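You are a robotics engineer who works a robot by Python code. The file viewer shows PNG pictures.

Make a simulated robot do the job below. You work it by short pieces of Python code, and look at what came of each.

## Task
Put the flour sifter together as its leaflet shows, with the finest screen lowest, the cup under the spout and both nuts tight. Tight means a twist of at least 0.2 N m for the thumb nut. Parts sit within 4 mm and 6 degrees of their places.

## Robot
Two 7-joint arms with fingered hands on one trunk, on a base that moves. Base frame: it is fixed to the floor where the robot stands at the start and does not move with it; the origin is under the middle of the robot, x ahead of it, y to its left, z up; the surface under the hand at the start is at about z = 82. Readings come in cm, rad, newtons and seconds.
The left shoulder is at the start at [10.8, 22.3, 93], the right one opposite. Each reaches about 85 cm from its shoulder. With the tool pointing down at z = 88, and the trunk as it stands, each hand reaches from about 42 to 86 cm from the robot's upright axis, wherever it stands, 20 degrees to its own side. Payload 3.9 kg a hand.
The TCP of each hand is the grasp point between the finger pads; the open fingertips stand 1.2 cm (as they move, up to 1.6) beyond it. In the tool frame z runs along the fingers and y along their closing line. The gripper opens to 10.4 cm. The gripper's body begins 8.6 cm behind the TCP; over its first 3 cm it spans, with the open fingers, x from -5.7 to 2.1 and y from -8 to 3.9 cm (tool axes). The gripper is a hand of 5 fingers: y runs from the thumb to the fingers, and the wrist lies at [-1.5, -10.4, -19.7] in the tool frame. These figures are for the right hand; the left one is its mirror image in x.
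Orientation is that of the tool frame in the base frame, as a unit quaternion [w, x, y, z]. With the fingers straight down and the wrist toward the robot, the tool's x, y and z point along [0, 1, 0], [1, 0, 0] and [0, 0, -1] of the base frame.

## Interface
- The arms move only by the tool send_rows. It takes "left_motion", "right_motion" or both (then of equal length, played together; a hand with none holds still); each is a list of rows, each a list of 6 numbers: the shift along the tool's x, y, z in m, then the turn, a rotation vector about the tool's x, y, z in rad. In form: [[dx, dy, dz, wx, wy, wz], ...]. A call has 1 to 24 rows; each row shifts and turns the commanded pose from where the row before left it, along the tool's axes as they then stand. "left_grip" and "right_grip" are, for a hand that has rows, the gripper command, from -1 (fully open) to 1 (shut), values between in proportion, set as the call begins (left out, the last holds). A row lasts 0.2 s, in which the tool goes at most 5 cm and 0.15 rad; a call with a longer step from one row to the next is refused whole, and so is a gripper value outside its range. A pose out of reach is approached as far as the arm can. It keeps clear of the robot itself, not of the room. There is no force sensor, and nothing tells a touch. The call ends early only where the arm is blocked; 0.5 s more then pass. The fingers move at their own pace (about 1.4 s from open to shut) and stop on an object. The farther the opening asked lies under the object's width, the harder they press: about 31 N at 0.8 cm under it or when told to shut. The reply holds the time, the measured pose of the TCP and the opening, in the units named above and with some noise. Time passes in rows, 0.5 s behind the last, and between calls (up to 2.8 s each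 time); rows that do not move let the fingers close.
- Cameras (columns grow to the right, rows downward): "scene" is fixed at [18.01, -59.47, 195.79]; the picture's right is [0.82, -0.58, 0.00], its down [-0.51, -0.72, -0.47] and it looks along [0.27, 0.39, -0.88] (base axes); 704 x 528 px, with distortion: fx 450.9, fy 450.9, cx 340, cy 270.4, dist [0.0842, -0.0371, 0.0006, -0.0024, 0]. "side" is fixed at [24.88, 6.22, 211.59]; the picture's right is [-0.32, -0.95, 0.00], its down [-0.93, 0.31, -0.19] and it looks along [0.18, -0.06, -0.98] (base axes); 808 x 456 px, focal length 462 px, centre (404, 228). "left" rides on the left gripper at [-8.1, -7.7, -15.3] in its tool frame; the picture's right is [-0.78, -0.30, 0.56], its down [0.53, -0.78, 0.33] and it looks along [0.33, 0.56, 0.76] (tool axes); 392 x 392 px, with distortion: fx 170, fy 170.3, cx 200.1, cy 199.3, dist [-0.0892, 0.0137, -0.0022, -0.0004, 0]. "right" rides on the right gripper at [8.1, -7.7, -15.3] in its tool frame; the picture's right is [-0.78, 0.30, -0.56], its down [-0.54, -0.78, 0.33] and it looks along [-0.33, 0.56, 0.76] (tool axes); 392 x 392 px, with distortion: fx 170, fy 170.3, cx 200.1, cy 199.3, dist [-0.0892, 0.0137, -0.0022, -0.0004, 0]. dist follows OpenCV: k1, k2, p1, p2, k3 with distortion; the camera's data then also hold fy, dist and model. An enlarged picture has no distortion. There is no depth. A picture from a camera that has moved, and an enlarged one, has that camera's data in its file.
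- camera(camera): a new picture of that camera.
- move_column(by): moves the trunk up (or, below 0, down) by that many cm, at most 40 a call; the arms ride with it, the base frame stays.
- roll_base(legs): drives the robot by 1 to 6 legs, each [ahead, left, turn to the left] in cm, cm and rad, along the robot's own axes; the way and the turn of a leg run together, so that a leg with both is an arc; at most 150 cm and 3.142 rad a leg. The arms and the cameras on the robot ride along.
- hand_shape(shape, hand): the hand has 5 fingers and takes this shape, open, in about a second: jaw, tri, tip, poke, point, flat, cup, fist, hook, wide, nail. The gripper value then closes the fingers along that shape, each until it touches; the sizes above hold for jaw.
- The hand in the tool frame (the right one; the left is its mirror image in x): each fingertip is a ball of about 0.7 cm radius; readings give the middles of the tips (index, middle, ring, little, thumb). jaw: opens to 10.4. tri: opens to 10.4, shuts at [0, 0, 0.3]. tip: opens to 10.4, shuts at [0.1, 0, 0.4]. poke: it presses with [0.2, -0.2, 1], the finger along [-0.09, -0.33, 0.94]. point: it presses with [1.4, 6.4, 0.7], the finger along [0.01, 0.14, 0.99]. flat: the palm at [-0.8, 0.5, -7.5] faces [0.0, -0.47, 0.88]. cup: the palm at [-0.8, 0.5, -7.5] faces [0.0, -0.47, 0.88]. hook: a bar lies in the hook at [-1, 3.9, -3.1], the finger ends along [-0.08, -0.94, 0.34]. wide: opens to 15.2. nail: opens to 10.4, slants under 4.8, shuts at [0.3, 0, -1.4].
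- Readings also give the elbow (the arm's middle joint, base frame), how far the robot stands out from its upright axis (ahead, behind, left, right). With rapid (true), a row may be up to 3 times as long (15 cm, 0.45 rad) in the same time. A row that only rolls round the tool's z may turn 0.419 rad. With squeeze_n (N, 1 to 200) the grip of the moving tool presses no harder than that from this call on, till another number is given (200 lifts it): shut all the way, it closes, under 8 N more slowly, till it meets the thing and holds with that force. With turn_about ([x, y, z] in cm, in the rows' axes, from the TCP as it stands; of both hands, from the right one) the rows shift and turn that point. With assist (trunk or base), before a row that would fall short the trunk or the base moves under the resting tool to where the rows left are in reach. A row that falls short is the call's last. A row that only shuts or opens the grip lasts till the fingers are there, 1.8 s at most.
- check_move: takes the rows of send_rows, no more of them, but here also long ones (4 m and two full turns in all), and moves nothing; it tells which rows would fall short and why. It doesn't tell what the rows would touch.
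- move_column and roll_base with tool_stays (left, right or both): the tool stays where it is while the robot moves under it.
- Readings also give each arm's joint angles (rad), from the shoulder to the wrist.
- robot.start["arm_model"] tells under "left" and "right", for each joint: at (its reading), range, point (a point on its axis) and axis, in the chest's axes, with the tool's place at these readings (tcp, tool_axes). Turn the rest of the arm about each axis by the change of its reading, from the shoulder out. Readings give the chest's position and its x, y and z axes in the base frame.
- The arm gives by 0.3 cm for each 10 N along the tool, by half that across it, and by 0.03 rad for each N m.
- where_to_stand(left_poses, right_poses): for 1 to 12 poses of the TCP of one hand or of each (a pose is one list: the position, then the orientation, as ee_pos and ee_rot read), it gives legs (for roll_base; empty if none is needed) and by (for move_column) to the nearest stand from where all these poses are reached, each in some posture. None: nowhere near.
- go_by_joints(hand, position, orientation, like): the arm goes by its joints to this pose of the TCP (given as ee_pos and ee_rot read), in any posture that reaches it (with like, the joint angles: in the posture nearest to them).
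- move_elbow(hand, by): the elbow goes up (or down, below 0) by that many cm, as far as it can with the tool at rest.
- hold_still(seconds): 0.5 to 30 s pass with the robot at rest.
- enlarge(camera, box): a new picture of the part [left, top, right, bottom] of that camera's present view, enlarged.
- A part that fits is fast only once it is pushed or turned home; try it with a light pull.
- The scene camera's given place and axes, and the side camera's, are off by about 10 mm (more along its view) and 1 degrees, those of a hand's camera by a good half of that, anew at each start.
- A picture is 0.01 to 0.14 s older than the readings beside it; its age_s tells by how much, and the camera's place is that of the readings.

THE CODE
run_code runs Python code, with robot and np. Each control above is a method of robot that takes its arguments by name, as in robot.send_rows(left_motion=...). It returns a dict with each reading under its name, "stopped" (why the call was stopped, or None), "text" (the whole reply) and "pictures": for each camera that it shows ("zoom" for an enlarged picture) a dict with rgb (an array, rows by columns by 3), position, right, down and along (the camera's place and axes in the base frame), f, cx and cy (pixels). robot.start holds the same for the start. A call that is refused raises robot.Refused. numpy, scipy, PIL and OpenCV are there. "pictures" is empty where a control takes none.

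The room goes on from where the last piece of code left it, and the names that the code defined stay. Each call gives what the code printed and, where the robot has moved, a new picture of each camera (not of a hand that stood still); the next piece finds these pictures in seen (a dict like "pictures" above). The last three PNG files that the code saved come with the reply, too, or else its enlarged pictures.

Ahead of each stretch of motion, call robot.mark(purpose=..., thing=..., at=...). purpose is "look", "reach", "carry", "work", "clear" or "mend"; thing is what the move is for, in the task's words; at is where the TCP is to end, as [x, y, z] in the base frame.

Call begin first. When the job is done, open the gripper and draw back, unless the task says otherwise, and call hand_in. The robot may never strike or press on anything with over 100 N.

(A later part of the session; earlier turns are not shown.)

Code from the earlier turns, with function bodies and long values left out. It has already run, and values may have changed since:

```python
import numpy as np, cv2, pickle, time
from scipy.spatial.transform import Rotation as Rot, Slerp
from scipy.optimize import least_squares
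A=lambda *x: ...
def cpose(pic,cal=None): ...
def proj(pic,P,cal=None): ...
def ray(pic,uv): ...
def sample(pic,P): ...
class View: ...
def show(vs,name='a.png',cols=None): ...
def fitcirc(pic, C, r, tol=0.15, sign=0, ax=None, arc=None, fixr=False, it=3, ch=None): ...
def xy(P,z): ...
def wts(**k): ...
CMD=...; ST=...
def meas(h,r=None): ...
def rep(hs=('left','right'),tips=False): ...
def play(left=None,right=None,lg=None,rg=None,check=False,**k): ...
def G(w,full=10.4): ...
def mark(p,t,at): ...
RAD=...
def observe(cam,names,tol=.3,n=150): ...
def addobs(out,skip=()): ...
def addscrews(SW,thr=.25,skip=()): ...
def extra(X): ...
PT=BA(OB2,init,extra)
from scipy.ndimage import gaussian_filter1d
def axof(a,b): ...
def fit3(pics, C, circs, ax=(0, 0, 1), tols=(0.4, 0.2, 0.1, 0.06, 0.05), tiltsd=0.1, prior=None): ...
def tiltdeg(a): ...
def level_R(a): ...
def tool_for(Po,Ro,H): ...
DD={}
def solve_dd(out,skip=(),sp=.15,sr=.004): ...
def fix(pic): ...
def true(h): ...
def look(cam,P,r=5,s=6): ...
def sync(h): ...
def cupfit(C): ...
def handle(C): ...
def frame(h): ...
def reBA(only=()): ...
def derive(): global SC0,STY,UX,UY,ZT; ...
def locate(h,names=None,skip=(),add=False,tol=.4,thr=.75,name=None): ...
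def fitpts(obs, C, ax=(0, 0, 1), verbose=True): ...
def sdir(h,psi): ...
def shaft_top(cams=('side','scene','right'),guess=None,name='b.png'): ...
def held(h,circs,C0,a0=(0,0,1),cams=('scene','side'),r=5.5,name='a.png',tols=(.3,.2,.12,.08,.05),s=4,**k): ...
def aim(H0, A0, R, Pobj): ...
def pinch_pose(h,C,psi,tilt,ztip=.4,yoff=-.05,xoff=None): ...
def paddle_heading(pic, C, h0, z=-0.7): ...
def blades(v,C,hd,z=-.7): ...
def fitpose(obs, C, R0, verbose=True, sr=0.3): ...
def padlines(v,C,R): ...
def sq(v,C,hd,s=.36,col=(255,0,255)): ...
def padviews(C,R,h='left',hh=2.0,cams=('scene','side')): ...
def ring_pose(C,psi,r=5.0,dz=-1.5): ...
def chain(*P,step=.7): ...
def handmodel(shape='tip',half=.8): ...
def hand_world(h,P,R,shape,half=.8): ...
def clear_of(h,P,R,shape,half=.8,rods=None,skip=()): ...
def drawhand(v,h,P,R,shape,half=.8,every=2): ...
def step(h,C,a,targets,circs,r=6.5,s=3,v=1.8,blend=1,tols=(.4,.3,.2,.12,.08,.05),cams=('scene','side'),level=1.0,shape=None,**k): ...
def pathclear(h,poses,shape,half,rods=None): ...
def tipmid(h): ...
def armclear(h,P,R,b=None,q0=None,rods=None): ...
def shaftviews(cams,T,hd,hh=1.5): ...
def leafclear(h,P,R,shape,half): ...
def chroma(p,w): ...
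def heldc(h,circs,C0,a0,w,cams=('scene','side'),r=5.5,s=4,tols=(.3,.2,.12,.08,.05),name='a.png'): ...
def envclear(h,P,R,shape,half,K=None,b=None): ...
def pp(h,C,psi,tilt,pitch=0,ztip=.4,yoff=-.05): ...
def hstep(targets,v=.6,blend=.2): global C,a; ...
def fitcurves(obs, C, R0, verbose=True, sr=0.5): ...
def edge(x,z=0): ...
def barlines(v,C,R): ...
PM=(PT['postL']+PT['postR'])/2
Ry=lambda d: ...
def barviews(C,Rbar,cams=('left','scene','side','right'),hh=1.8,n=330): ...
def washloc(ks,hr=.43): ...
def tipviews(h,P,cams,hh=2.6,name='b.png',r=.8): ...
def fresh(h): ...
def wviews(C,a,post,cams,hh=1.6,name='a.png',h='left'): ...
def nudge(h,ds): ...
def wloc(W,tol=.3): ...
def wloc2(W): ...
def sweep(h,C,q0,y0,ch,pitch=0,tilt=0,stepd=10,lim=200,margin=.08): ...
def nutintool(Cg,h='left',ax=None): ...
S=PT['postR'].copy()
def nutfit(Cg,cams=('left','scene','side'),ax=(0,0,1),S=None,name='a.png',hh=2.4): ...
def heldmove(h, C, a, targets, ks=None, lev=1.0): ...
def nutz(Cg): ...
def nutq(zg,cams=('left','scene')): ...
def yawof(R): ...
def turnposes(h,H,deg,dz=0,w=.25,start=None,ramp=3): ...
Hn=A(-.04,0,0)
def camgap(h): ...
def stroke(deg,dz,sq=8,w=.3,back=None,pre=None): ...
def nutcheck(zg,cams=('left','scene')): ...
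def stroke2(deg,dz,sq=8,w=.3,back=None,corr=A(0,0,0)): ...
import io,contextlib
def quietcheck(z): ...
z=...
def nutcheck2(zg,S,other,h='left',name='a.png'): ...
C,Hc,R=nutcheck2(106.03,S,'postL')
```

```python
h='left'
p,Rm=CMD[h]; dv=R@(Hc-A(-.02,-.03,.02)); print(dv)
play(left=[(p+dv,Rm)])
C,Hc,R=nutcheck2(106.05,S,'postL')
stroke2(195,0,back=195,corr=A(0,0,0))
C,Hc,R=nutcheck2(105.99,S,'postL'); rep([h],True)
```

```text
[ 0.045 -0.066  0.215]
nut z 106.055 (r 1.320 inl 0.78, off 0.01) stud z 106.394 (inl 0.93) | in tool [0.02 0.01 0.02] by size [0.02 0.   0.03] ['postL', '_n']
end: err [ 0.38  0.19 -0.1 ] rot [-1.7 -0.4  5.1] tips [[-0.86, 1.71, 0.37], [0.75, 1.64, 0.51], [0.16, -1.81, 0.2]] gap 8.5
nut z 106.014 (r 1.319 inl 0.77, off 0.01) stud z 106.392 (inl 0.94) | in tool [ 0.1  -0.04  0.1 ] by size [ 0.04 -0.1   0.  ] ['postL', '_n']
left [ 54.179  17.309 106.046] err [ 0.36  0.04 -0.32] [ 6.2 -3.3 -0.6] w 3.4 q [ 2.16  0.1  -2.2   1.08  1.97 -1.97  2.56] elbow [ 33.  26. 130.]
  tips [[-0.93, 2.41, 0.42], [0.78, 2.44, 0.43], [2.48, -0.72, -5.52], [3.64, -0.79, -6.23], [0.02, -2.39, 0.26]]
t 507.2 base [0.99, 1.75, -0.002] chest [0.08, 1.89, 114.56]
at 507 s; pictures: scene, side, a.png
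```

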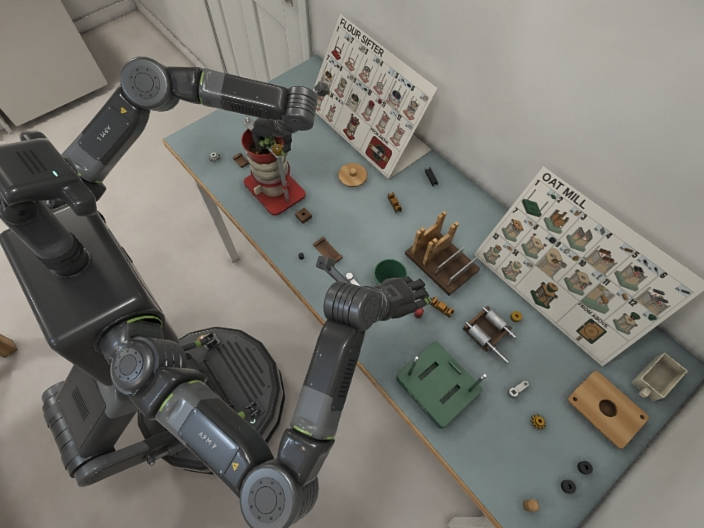

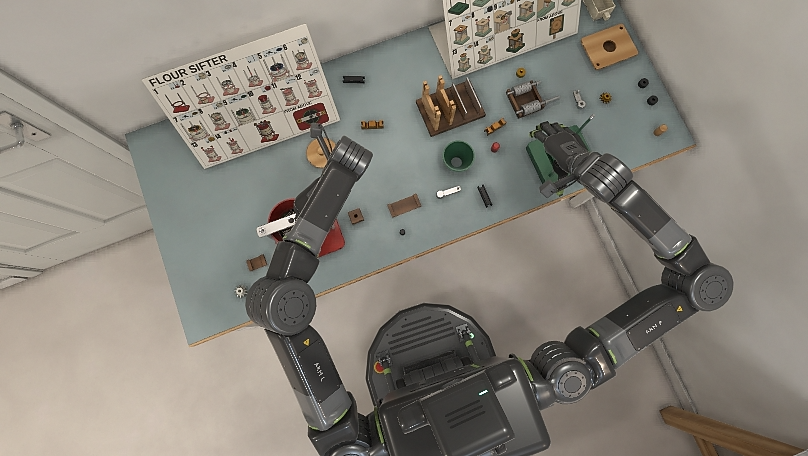

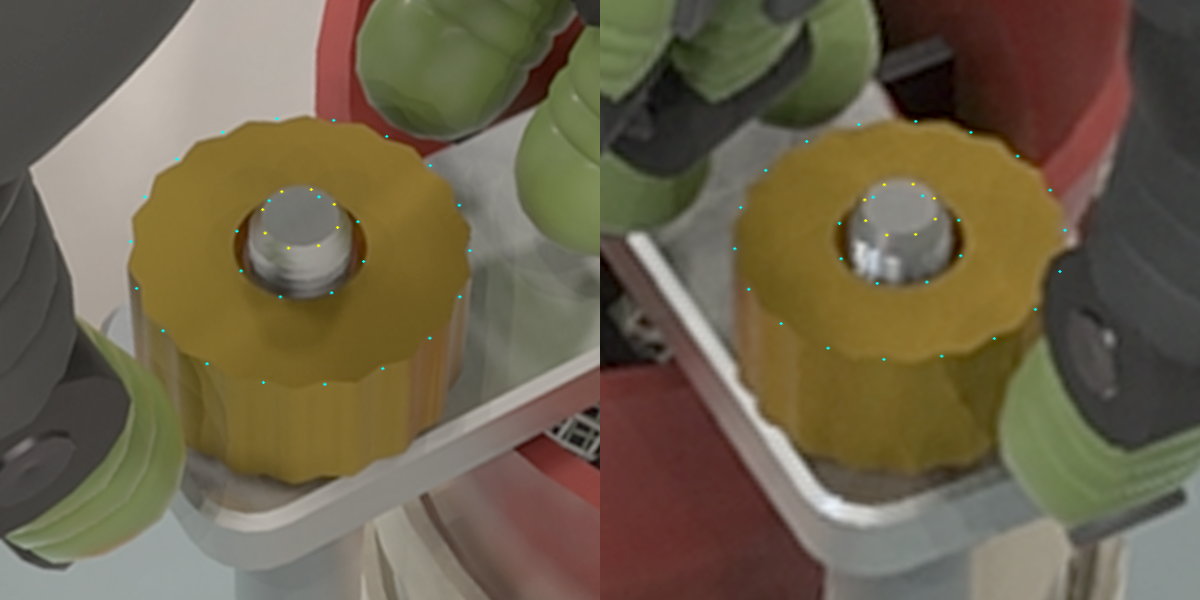

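```python
def phase(pic,C,arc=None,nf=18):
    n=360; t=np.radians(np.arange(n)); U=np.c_[np.cos(t),np.sin(t),0*t]; rr=np.linspace(1.2,1.46,53)
    im=sample(pic,C+U[:,None]*rr[None,:,None]).astype(np.float32)
    g=np.linalg.norm(gaussian_filter1d(gaussian_filter1d(im,3,axis=1,order=1),.8,axis=0,mode='wrap'),axis=2); j=g[:,3:-3].argmax(1)+3; r=rr[j]; w=g[np.arange(n),j]
    ok=(w>.35*np.percentile(w,70))&(np.abs(r-1.319)<.07)
    M=np.c_[np.ones(n),np.cos(t),np.sin(t),np.cos(nf*t),np.sin(nf*t)]
    s=least_squares(lambda x:(M@x-r)[ok],[1.32,0,0,0,0],loss='cauchy',f_scale=.012).x
    return round(float(np.degrees(np.arctan2(s[4],s[3]))/nf),2),round(float(np.hypot(s[3],s[4])),3),int(ok.sum())
def nutphase(Cn,h='left',cams=('left','scene')):
    out={}
    for c in cams:
        pic=look(c,Cn,4,6); f=fitcirc(pic,Cn,1.319,.12); out[c]=phase(pic,f[0])
    return out
for nf in (16,18,20): 
    pic=look('scene',C,4,6); print(nf,phase(pic,C,nf=nf))
print(nutphase(C))
def standpos():
    o=[]
    for k in('postL','postR'):
        for c in('scene','side'):
            f=fitcirc(look(c,PT[k],2,6),PT[k],.3,.1); o.append((k,c,np.round((f[0]-PT[k])[:2],2).tolist(),round(f[1],2),round(f[3],2)))
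    return o
print(standpos()); print(ST['r']['left_ee_rot'],ST['r']['left_joint angles'])
```

```text
16 (1.64, 0.008, 241)
18 (9.65, 0.023, 242)
20 (-2.8, 0.007, 235)
{'left': (9.81, 0.025, 175), 'scene': (9.59, 0.022, 234)}
[('postL', 'scene', [-0.01, 0.03], np.float64(0.3), 0.77), ('postL', 'side', [-0.01, 0.0], np.float64(0.3), 0.99), ('postR', 'scene', [0.01, 0.02], np.float64(0.3), 0.94), ('postR', 'side', [0.03, -0.05], np.float64(0.22), 0.57)]
[-0.010832633932896327, -0.14752532443984023, 0.9889445285031088, 0.010375559491399951] [2.159, 0.099, -2.204, 1.082, 1.972, -1.969, 2.562]
at 507 s; pictures: 4444_zoom.png, 4445_zoom.png, 4446_zoom.png
```

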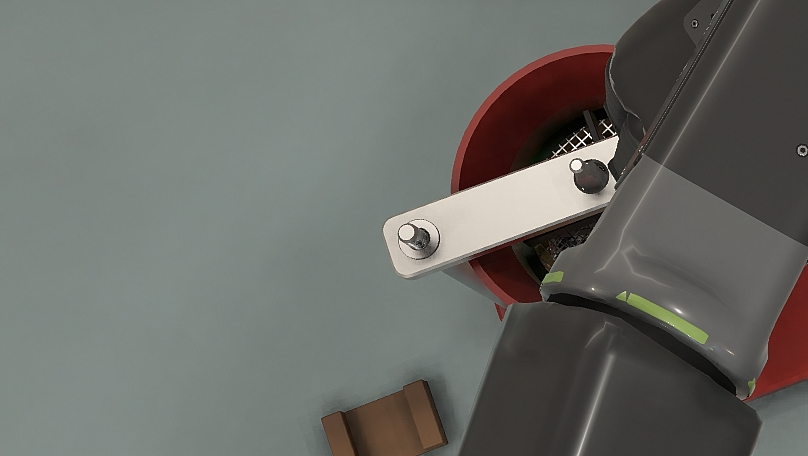

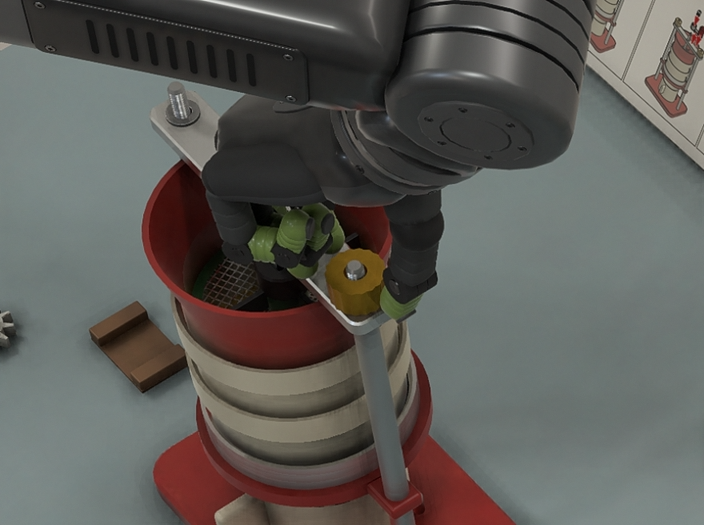

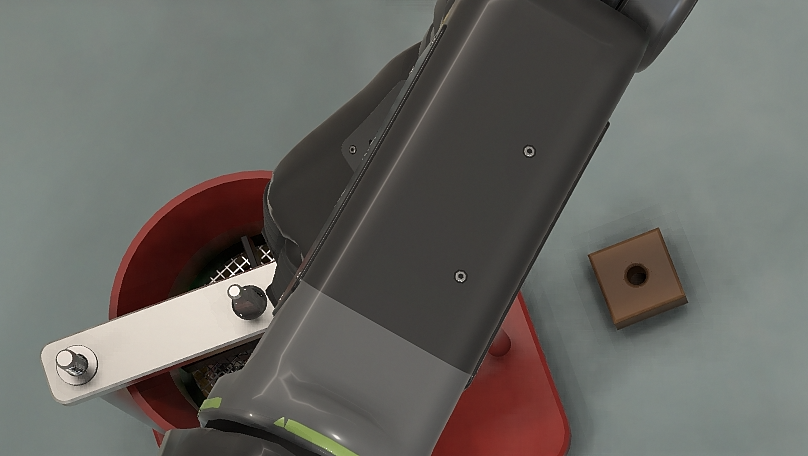

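```python
h='left'
def twist(tag=''):
    r=ST['r']; e=Rot.from_matrix(meas(h)[1]@CMD[h][1].T).as_rotvec()*1000
    print(tag,'cmd yaw %.1f'%yawof(CMD[h][1]),'rot err',np.round(e,1),'w',r[h+'_width'],'tips',A(r[h+'_fingertips'])[[0,1,4]].tolist(),'phase',nutphase(C))
p,Rm=CMD[h]; dv=R@(Hc-A(0,-.03,0)); print(dv)
play(left=[(p+dv,Rm)]+turnposes(h,Hn,-18,0,.1,start=(p+dv,Rm),ramp=2),lg=1,squeeze_n=20); twist()
print(standpos()[:3])
vs=[View(look(c,C,4,6),C-A(0,0,.7),3,600,'cam',1.4) for c in('left','scene')]; show(vs,'a.png')
```

```text
[-0.059 -0.058 -0.048]
 cmd yaw 89.0 rot err [5.2 6.8 1.5] w 1.9 tips [[-0.95, 1.63, 0.36], [0.93, 1.41, 0.37], [-0.26, -1.66, 0.19]] phase {'left': (-7.27, 0.011, 147), 'scene': (9.05, 0.029, 225)}
[('postL', 'scene', [-0.04, -0.0], np.float64(0.16), 0.46), ('postL', 'side', [-0.01, 0.0], np.float64(0.3), 1.0), ('postR', 'scene', [0.01, 0.02], np.float64(0.3), 0.71)]
at 509 s; pictures: scene, left, side, a.png
```

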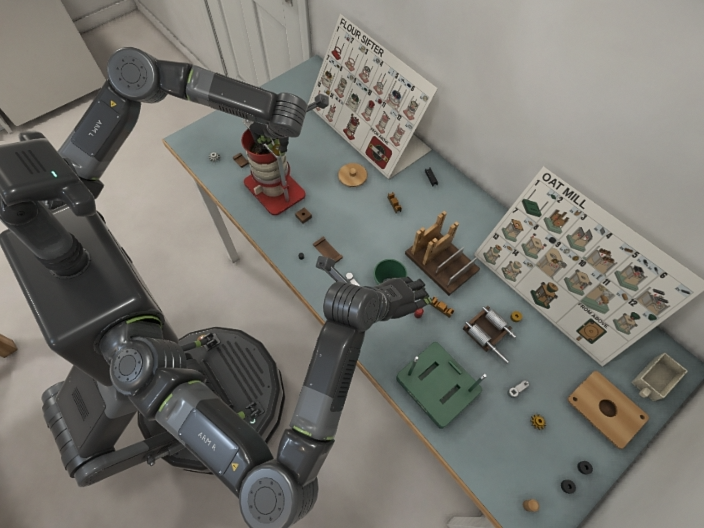

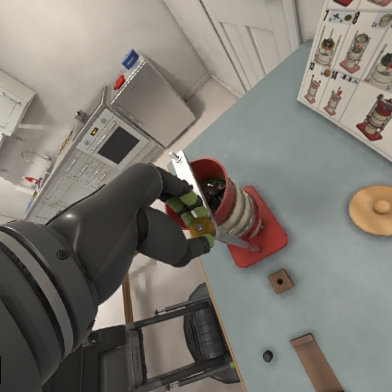

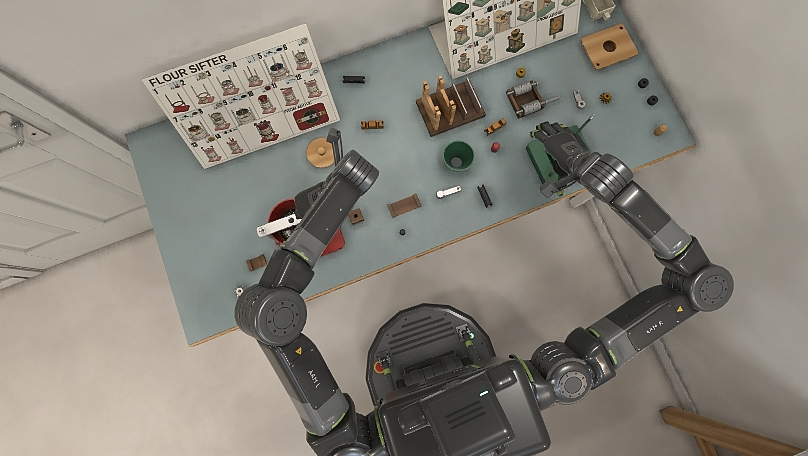

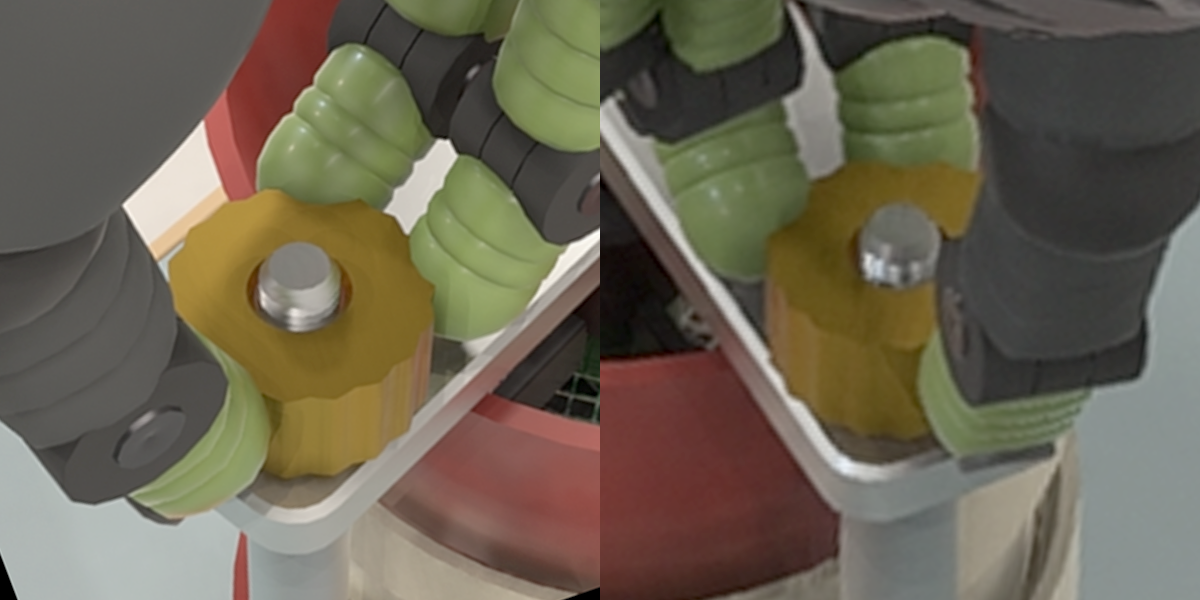

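```python
h='left'
play(left=turnposes(h,Hn,-15,0,.07,ramp=2)); locate(h,['postL']); twist()
print(standpos()[:3])
vs=[View(look(c,C,4,6),C-A(0,0,.7),3,600,'cam',1.4) for c in('left','scene')]; show(vs,'a.png')
```

```text
left NOT LOCATED
 cmd yaw 74.0 rot err [ 2.5  1.1 10.4] w 1.92 tips [[-0.95, 1.63, 0.36], [0.93, 1.41, 0.37], [-0.26, -1.66, 0.19]] phase {'left': (-0.68, 0.024, 194), 'scene': (0.04, 0.027, 184)}
[('postL', 'scene', [-0.07, 0.01], np.float64(0.24), 0.58), ('postL', 'side', [-0.01, 0.0], np.float64(0.3), 0.93), ('postR', 'scene', [-0.18, 0.08], np.float64(0.17), 0.64)]
at 510 s; pictures: scene, left, side, a.png
```

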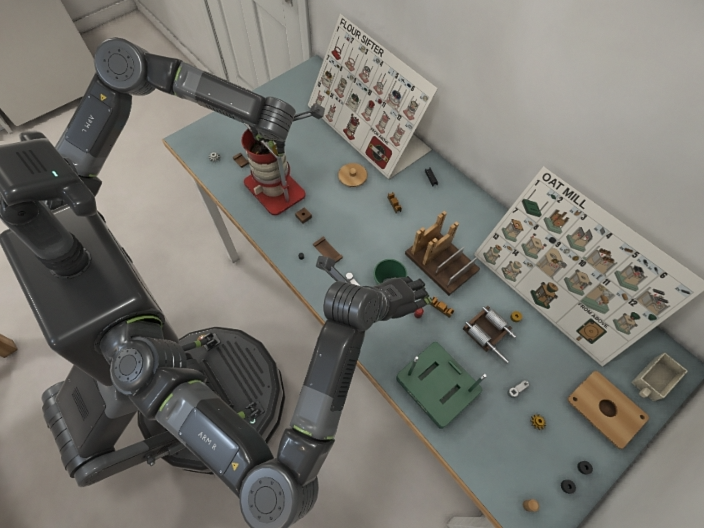

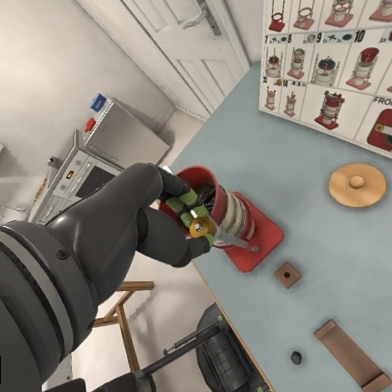

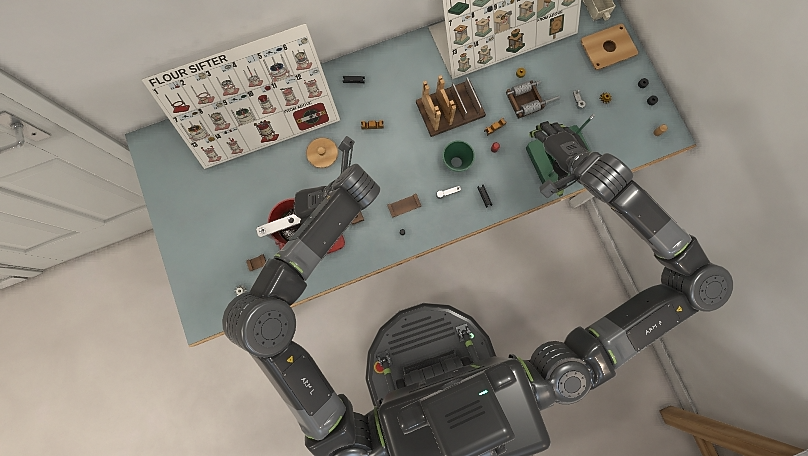

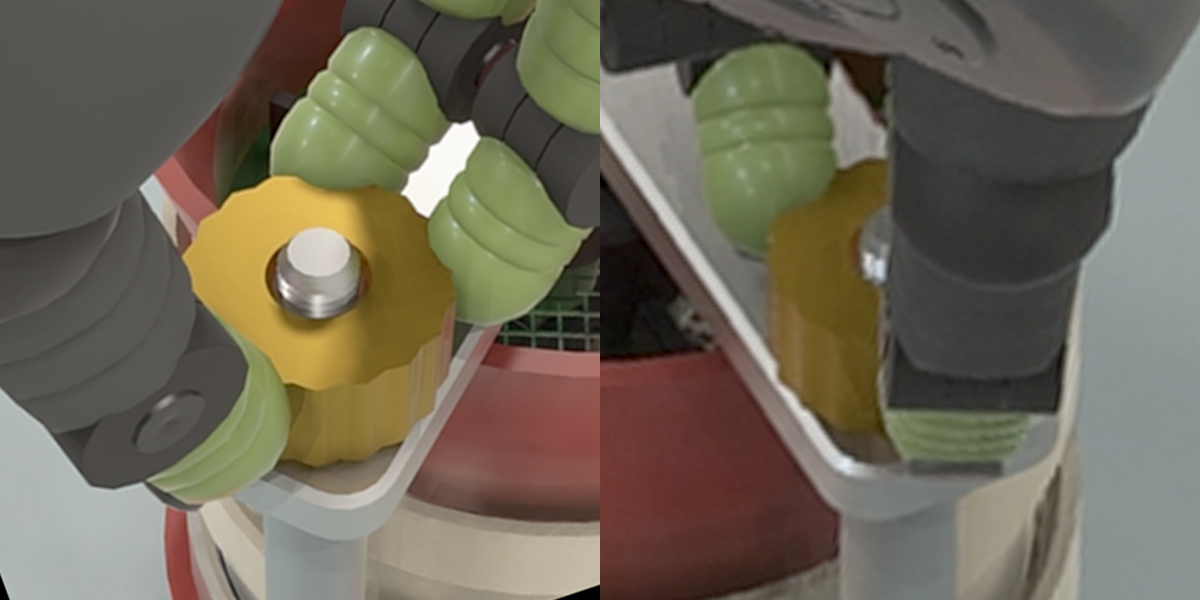

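```python
h='left'
play(left=turnposes(h,Hn,-15,0,.07,ramp=2)); 
with contextlib.redirect_stdout(io.StringIO()): fresh(h)
def leftphase(Cn):
    pl=look('left',Cn,4,6); bb=None
    for dx in(-.25,0,.25):
        for dy in(-.25,0,.25):
            f=fitcirc(pl,Cn+A(dx,dy,0),1.319,.15)
            if abs(f[1]-1.319)<.04 and (bb is None or f[3]-f[2]*5>bb[3]-bb[2]*5): bb=f
    return phase(pl,bb[0])
twist(); print(leftphase(C))
print(standpos()[:3])
vs=[View(look(c,C,4,6),C-A(0,0,.7),3,600,'cam',1.4) for c in('left','scene')]; show(vs,'a.png')
```

```text
cmd yaw 59.0 rot err [ 4.   3.3 12.9] w 1.95 tips [[-0.95, 1.63, 0.36], [0.96, 1.56, 0.4], [-0.01, -1.83, 0.22]] phase {'left': (7.43, 0.007, 113), 'scene': (2.6, 0.024, 111)}
(2.26, 0.026, 205)
[('postL', 'scene', [-0.0, 0.0], np.float64(0.22), 0.54), ('postL', 'side', [-0.01, 0.0], np.float64(0.3), 0.93), ('postR', 'scene', [0.0, 0.02], np.float64(0.41), 0.47)]
at 512 s; pictures: scene, left, side, a.png
```

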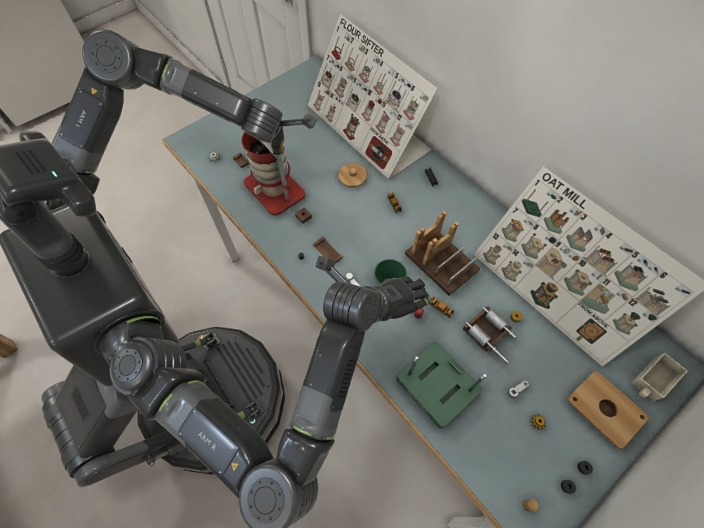

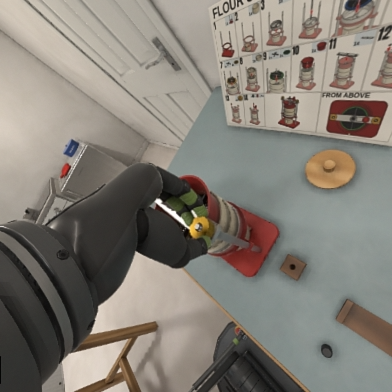

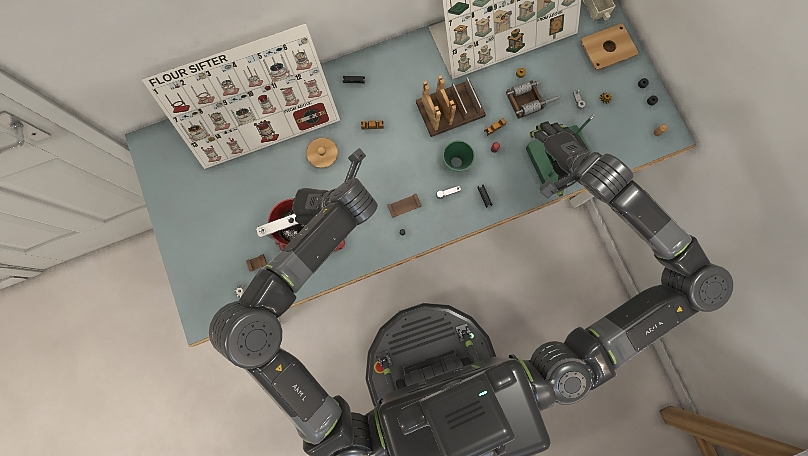

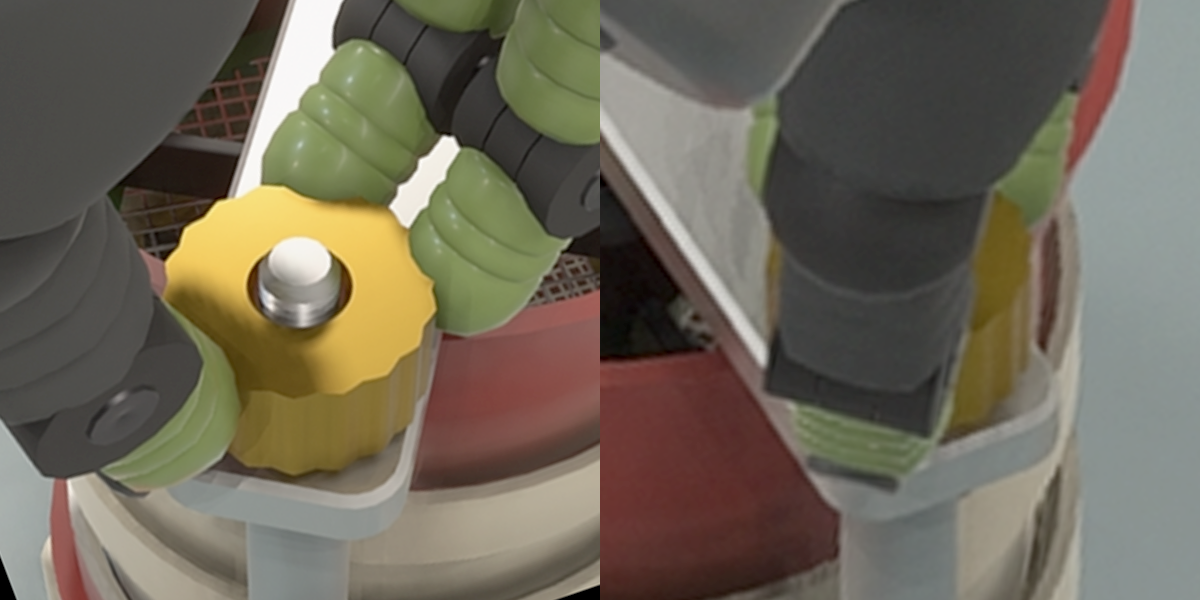

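```python
h='left'
def twist(Cn):
    r=ST['r']; e=Rot.from_matrix(meas(h)[1]@CMD[h][1].T).as_rotvec()*1000; pe=meas(h)[0]-CMD[h][0]
    with contextlib.redirect_stdout(io.StringIO()): fresh(h)
    DD.pop(h,None)
    pl=look('left',Cn,4,6); bb=None
    for dx in(-.25,0,.25):
        for dy in(-.25,0,.25):
            f=fitcirc(pl,Cn+A(dx,dy,0),1.319,.15)
            if abs(f[1]-1.319)<.04 and (bb is None or f[3]-f[2]*5>bb[3]-bb[2]*5): bb=f
    ph=phase(pl,bb[0]); y=yawof(meas(h)[1])
    # how far the stud stands out of the nut
    fs=fitcirc(pl,bb[0]+A(0,0,.37),.3,.08); p0,d=ray(pl,proj(pl,fs[0])); s=((bb[0][:2]-p0[:2])@d[:2])/(d[:2]@d[:2]); out=(p0+s*d)[2]-bb[0][2]
    p,R=meas(h); a=R.T@(cpose(pl)[0]-p); b=R.T@(bb[0]-p); Hs=a+(b-a)*1.319/bb[1]
    print('yaw %.1f phase %.1f (amp %.3f) rel %.1f | stud out %.3f (%.2f) | rot err'%(y,ph[0],ph[1],(ph[0]-y)%20,out,fs[3]),np.round(e,1),'pos err',np.round(pe,2),'w',r[h+'_width'],'tips',A(r[h+'_fingertips'])[[0,1,4]].tolist(),'in tool',np.round(Hs,2))
    return View(pl,bb[0]-A(0,0,.7),3,500,'cam',1.4)
v0=twist(C)
play(left=turnposes(h,Hn,-30,0,.12,ramp=2)); v1=twist(C)
print(standpos()[1]); show([v0,v1],'a.png')
```

```text
yaw 59.7 phase 2.3 (amp 0.026) rel 2.5 | stud out 0.379 (0.91) | rot err [ 4.   3.3 12.9] pos err [ 0.26 -0.09 -0.46] w 1.95 tips [[-0.95, 1.63, 0.36], [0.96, 1.56, 0.4], [-0.01, -1.83, 0.22]] in tool [-0.02  0.07  0.08]
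yaw 29.1 phase -4.2 (amp 0.025) rel 6.7 | stud out 0.379 (0.83) | rot err [13.1 -1.5  5.8] pos err [0.32 0.66 0.19] w 0.89 tips [[-1.01, 1.36, 0.42], [0.88, 0.56, 0.16], [0.83, 0.01, -0.29]] in tool [-0.74 -0.46  0.25]
('postL', 'side', [0.05, -0.25], np.float64(0.3), 0.91)
at 513 s; pictures: scene, left, side, a.png
```

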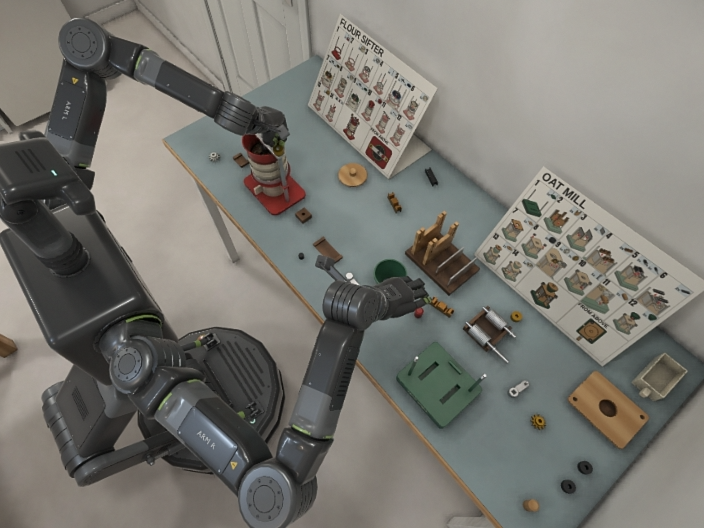

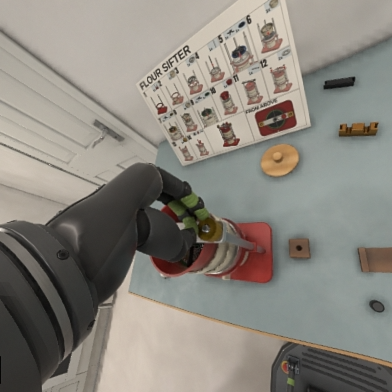

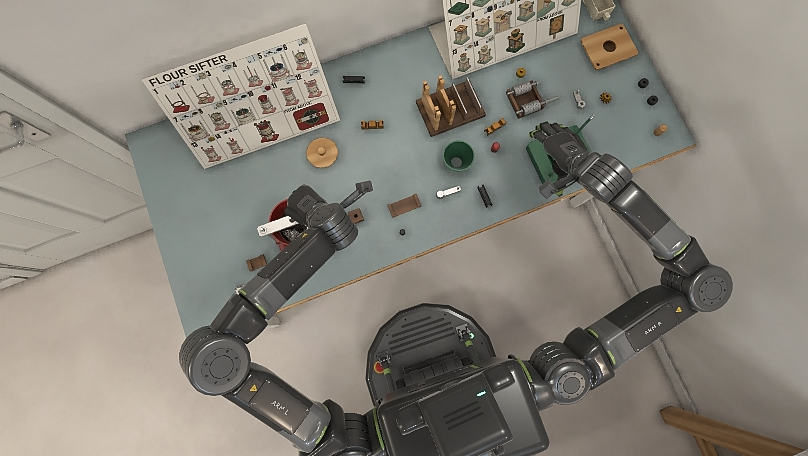

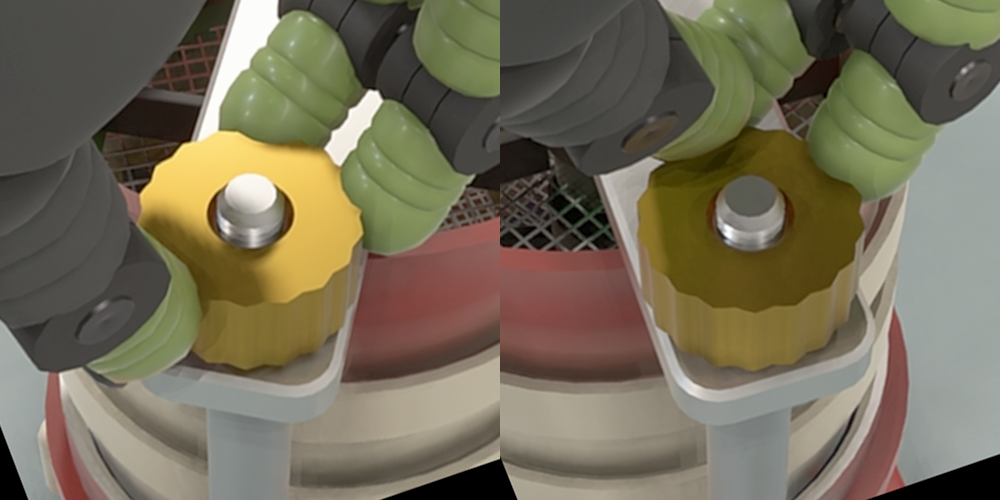

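```python
print(ST['r']['text'])
print([k for k in PT])
vs=[View(look(c,xy(PM,90),16,3),xy(PM,92),16,700,'cam',1.3) for c in('scene','side')]; show(vs,'a.png')
for k in('padA','padB','padC','cup'):
    if k in PT: print(k,PT[k])
```

```text
time: 513.4
left_ee_pos: [54.1, 17.92, 106.5]
left_ee_rot: [-0.008, 0.505, 0.863, 0.02]
left_width: 0.89
left_shape: tri
left_fingertips: [[-1.01, 1.36, 0.42], [0.88, 0.56, 0.16], [2.57, -0.41, -6.57], [3.7, -0.49, -7.13], [0.83, 0.01, -0.29]]
left_joint angles: [2.34, 0.468, -2.142, 1.765, 1.473, -1.361, 1.7]
left_elbow: [27.53, 37.48, 133.43]
right_ee_pos: [47.03, -35.81, 109.06]
right_ee_rot: [0.0, 0.706, 0.708, 0.002]
right_width: 13.58
right_shape: wide
right_fingertips: [[0.58, 7.41, -0.65], [-1.1, 7.5, -0.73], [-2.76, 7.47, -1.0], [-4.38, 7.11, -3.12], [-0.21, -7.46, -0.74]]
right_joint angles: [2.009, 1.36, -1.529, 1.92, -1.7, 1.375, -2.573]
right_elbow: [12.0, -51.9, 117.93]
left joints allow a turn about the tool's z of: [3.142, -1.745]
trunk travel left (down, up): [-26.1, 13.0]
robot x, y, heading: [1.0, 1.76, 0.0]
stands out: [57.3, 38.8, 43.1, 60.5]
chest position: [0.0, 2.16, 114.67]
chest axes: [[0.998, -0.0009, -0.0627], [0.0009, 1.0, -0.0003], [0.0627, 0.0003, 0.998]]
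['blue', 'yellow', 'green', 'barM', 'barR', 'barL', 'padA', 'padB', 'padC', 'postR', 'postL', 'shaft', 'nut1', 'nut2', 'funnel', 'crank', 'washR', 'washL', 'knob', 'bh1', 'bh2', 'gp1', 'cap', 'blueR', 'yellowR', 'greenR', 'lfBR', 'lfBL', 'lid', 'tc', '_lf0', '_lf1', '_lf2', '_lf3', '_lf4', '_lf5', '_lf6', '_lf7', '_lf8', '_lf9', 's1', 's2', 's3', 's4', 'index', 'middle', 'thumb', 'ring', 'ring1', 'ring2', 'hopper', 'funR', 'stR', 'cup0', 'cup', 'fhub', 'r1', 'yhub', 'r2', 'washL0', '_n']
padA [70.021 27.293 83.949]
padB [64.573  7.888 83.95 ]
padC [ 92.712 -15.702  83.948]
cup [53.832 24.439 87.701]
at 513 s; pictures: a.png
```

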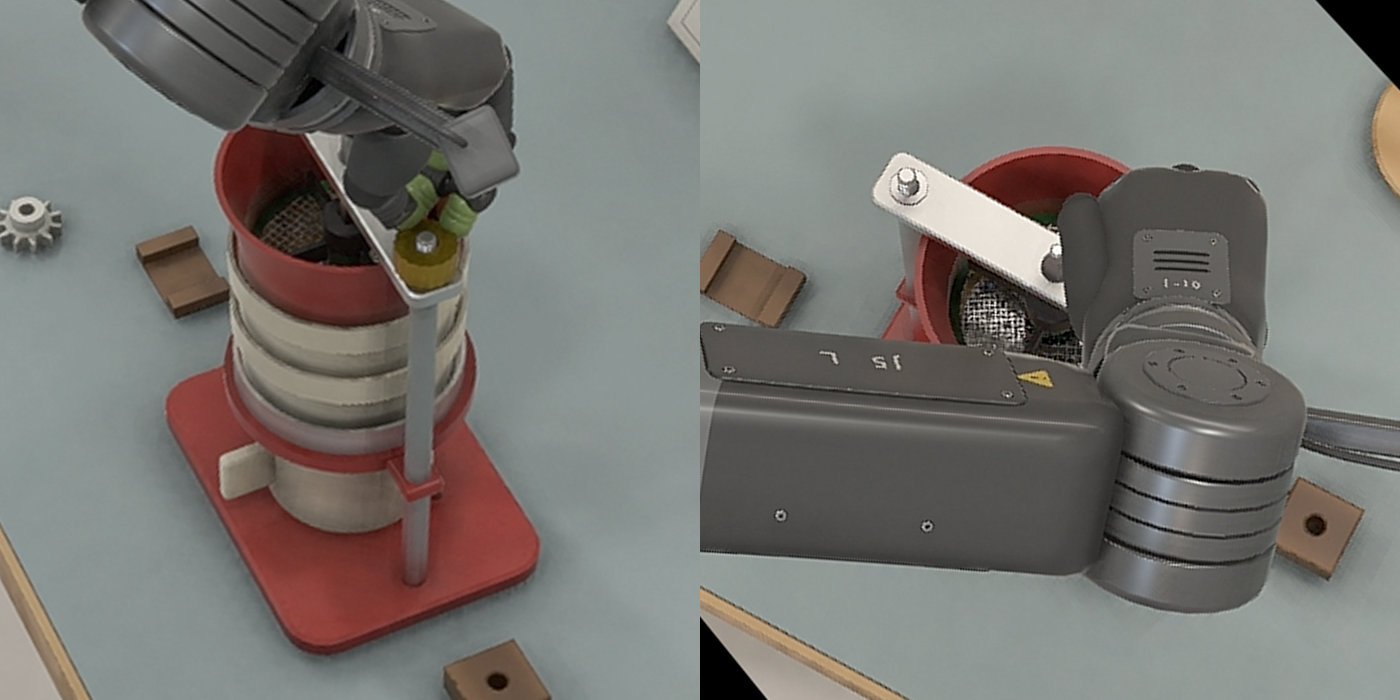

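```python
h='left'
p,R=CMD[h]
mark('mend','first thumb nut',p+A(0,.5,1.7))
play(left=[(p+A(0,.25,.15),R),(p+A(0,.55,.5),R),(p+A(0,.7,1.1),R),(p+A(0,.7,1.7),R)],squeeze_n=4)
rep([h],True); print(standpos())
vs=[View(look(c,C,4,6),C,3.5,600,'cam',1.4) for c in('left','scene')]; show(vs,'a.png')
```

```text
left [ 54.2   18.02 107.82] err [ 0.42  0.06 -0.19] [ 9.7  0.6 -1.4] w 0.23 q [ 2.36  0.48 -2.13  1.76  1.49 -1.38  1.66] elbow [ 27.  38. 134.]
  tips [[-0.83, 0.54, 0.38], [0.85, 0.48, 0.31], [2.49, -0.66, -5.99], [3.59, -0.83, -6.58], [-0.01, -0.76, 0.2]]
t 514.8 base [0.98, 1.73, -0.002] chest [0.06, 1.93, 114.59]
[('postL', 'scene', [0.07, 0.1], np.float64(0.38), 0.32), ('postL', 'side', [-0.01, -0.0], np.float64(0.3), 0.97), ('postR', 'scene', [0.01, 0.02], np.float64(0.29), 0.63), ('postR', 'side', [0.1, 0.06], np.float64(0.32), 0.42)]
at 515 s; pictures: scene, left, side, a.png
```

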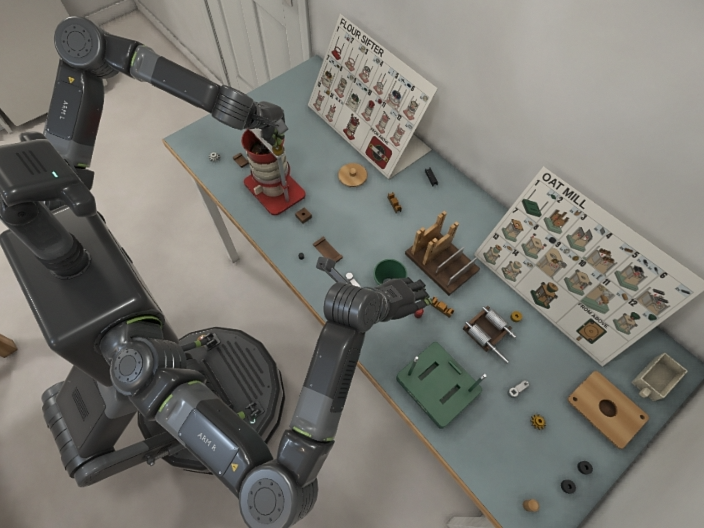

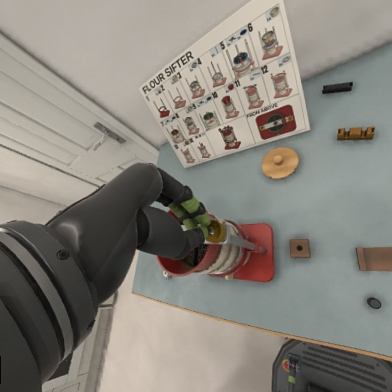

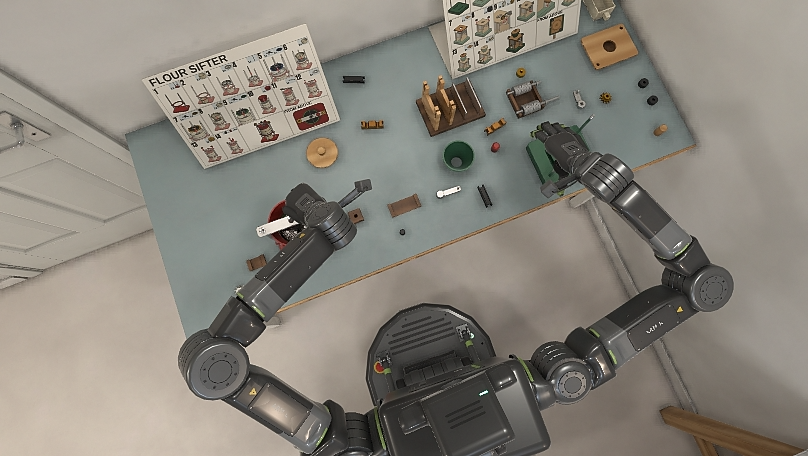

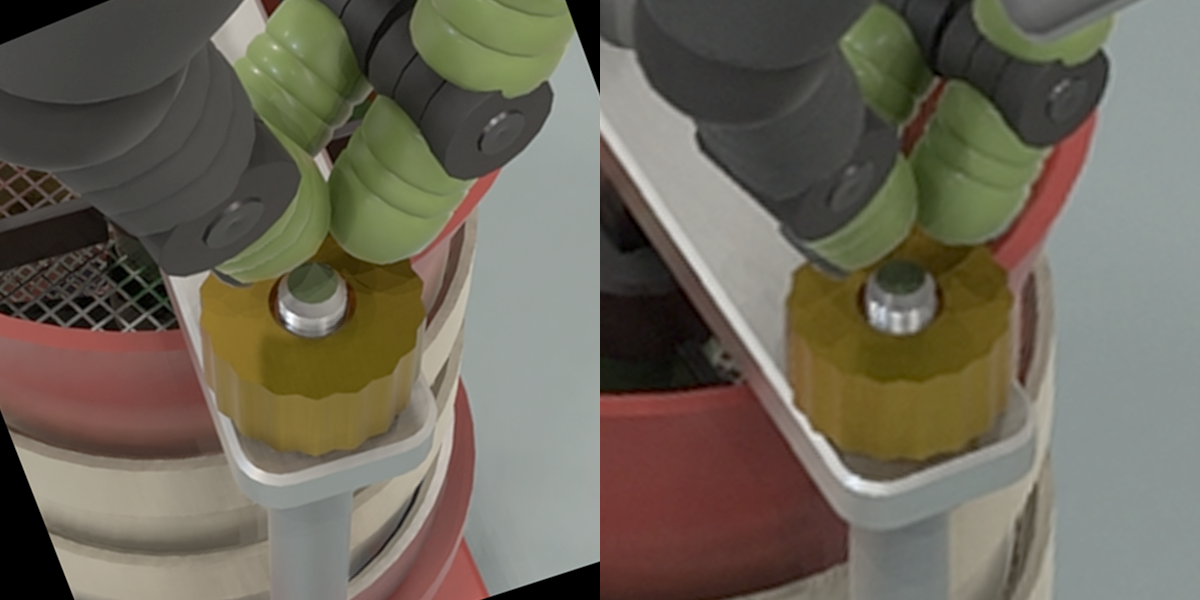

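```python
C,Hc,R=nutcheck2(106.0,S,'postL'); print(nutphase(C))
pc=look('scene',C,4,6)
for i in range(3):
    pc=look('scene',C+A(.3*i,0,0),4,6)
    f=fitcirc(pc,C,1.319,.1,arc=[(150,360)]); fs=fitcirc(pc,S,.3,.06); print(f,fs[0])
```

```text
nut z 106.011 (r 1.322 inl 0.59, off 0.00) stud z 106.394 (inl 0.62) | in tool [-0.63 -0.37  1.68] by size [-0.55 -0.28  1.87] ['_n']
{'left': (-3.49, 0.026, 193), 'scene': (-3.75, 0.027, 196)}
(array([ 54.035,  17.394, 106.011]), np.float64(1.3281651326094897), 0.01639649838669159, 0.7605633802816901) [ 54.055  17.412 106.359]
(array([ 54.036,  17.381, 106.011]), np.float64(1.3262179098765772), 0.017692392554719754, 0.7605633802816901) [ 54.051  17.396 106.359]
(array([ 54.036,  17.381, 106.011]), np.float64(1.3229988293991284), 0.016724667165183706, 0.8450704225352113) [ 54.052  17.406 106.359]
at 515 s; pictures: a.png
```

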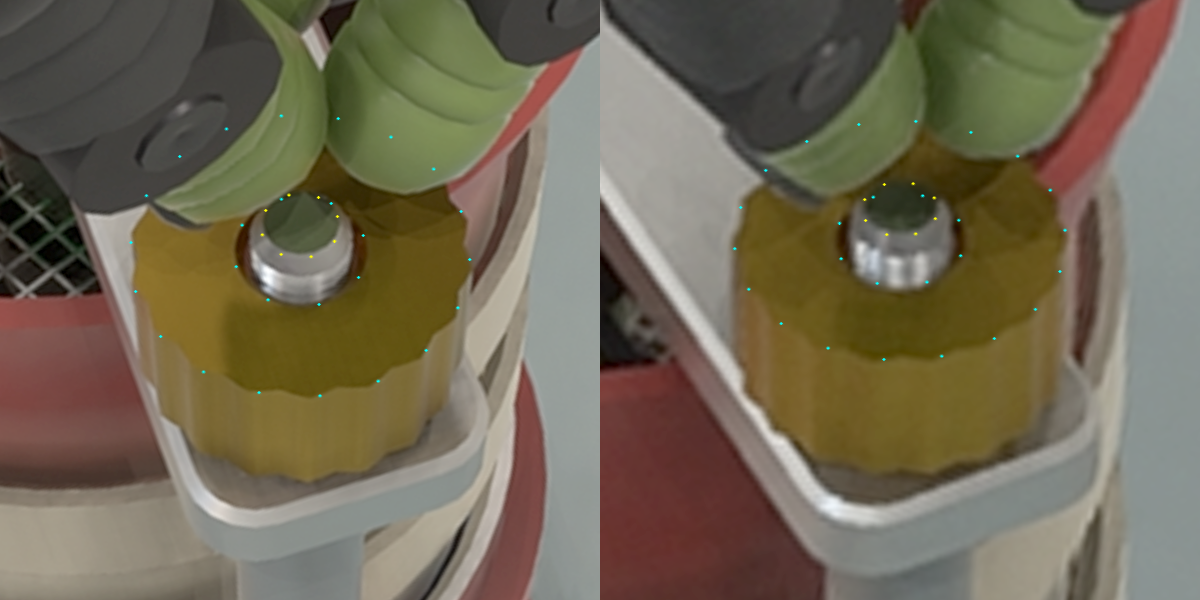

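```python
h='left'
C=xy(S,106.0); pm,Rm=CMD[h]; p,R=true(h)
Hc=A(-.6,-.33,1.76); want=A(-.02,0,-.14)
dv=R@(Hc-want); print(dv)
dl=dv.copy(); dl[2]=0
mark('mend','first thumb nut',pm+dv)
play(left=[(pm+dl*.3,Rm),(pm+dl,Rm),(pm+dl+A(0,0,dv[2]*.4),Rm),(pm+dl+A(0,0,dv[2]*.8),Rm),(pm+dv,Rm)],lg=G(3.4),squeeze_n=14)
C,Hc,R=nutcheck2(106.0,S,'postL'); v0=twist(C)
```

```text
[ 0.001 -0.597 -1.923]
nut z 106.006 (r 1.307 inl 0.67, off 0.02) stud z 106.393 (inl 0.78) | in tool [-0.11 -0.09 -0.17] by size [-0.07 -0.05 -0.08] ['_n']
yaw 29.0 phase -3.9 (amp 0.026) rel 7.1 | stud out 0.392 (0.87) | rot err [6.7 0.9 0.3] pos err [ 0.3   0.03 -0.34] w 3.5 tips [[-0.8, 2.35, 0.38], [0.93, 2.41, 0.4], [-0.02, -2.42, 0.31]] in tool [-0.07 -0.05 -0.08]
at 516 s; pictures: scene, left, side, a.png
```

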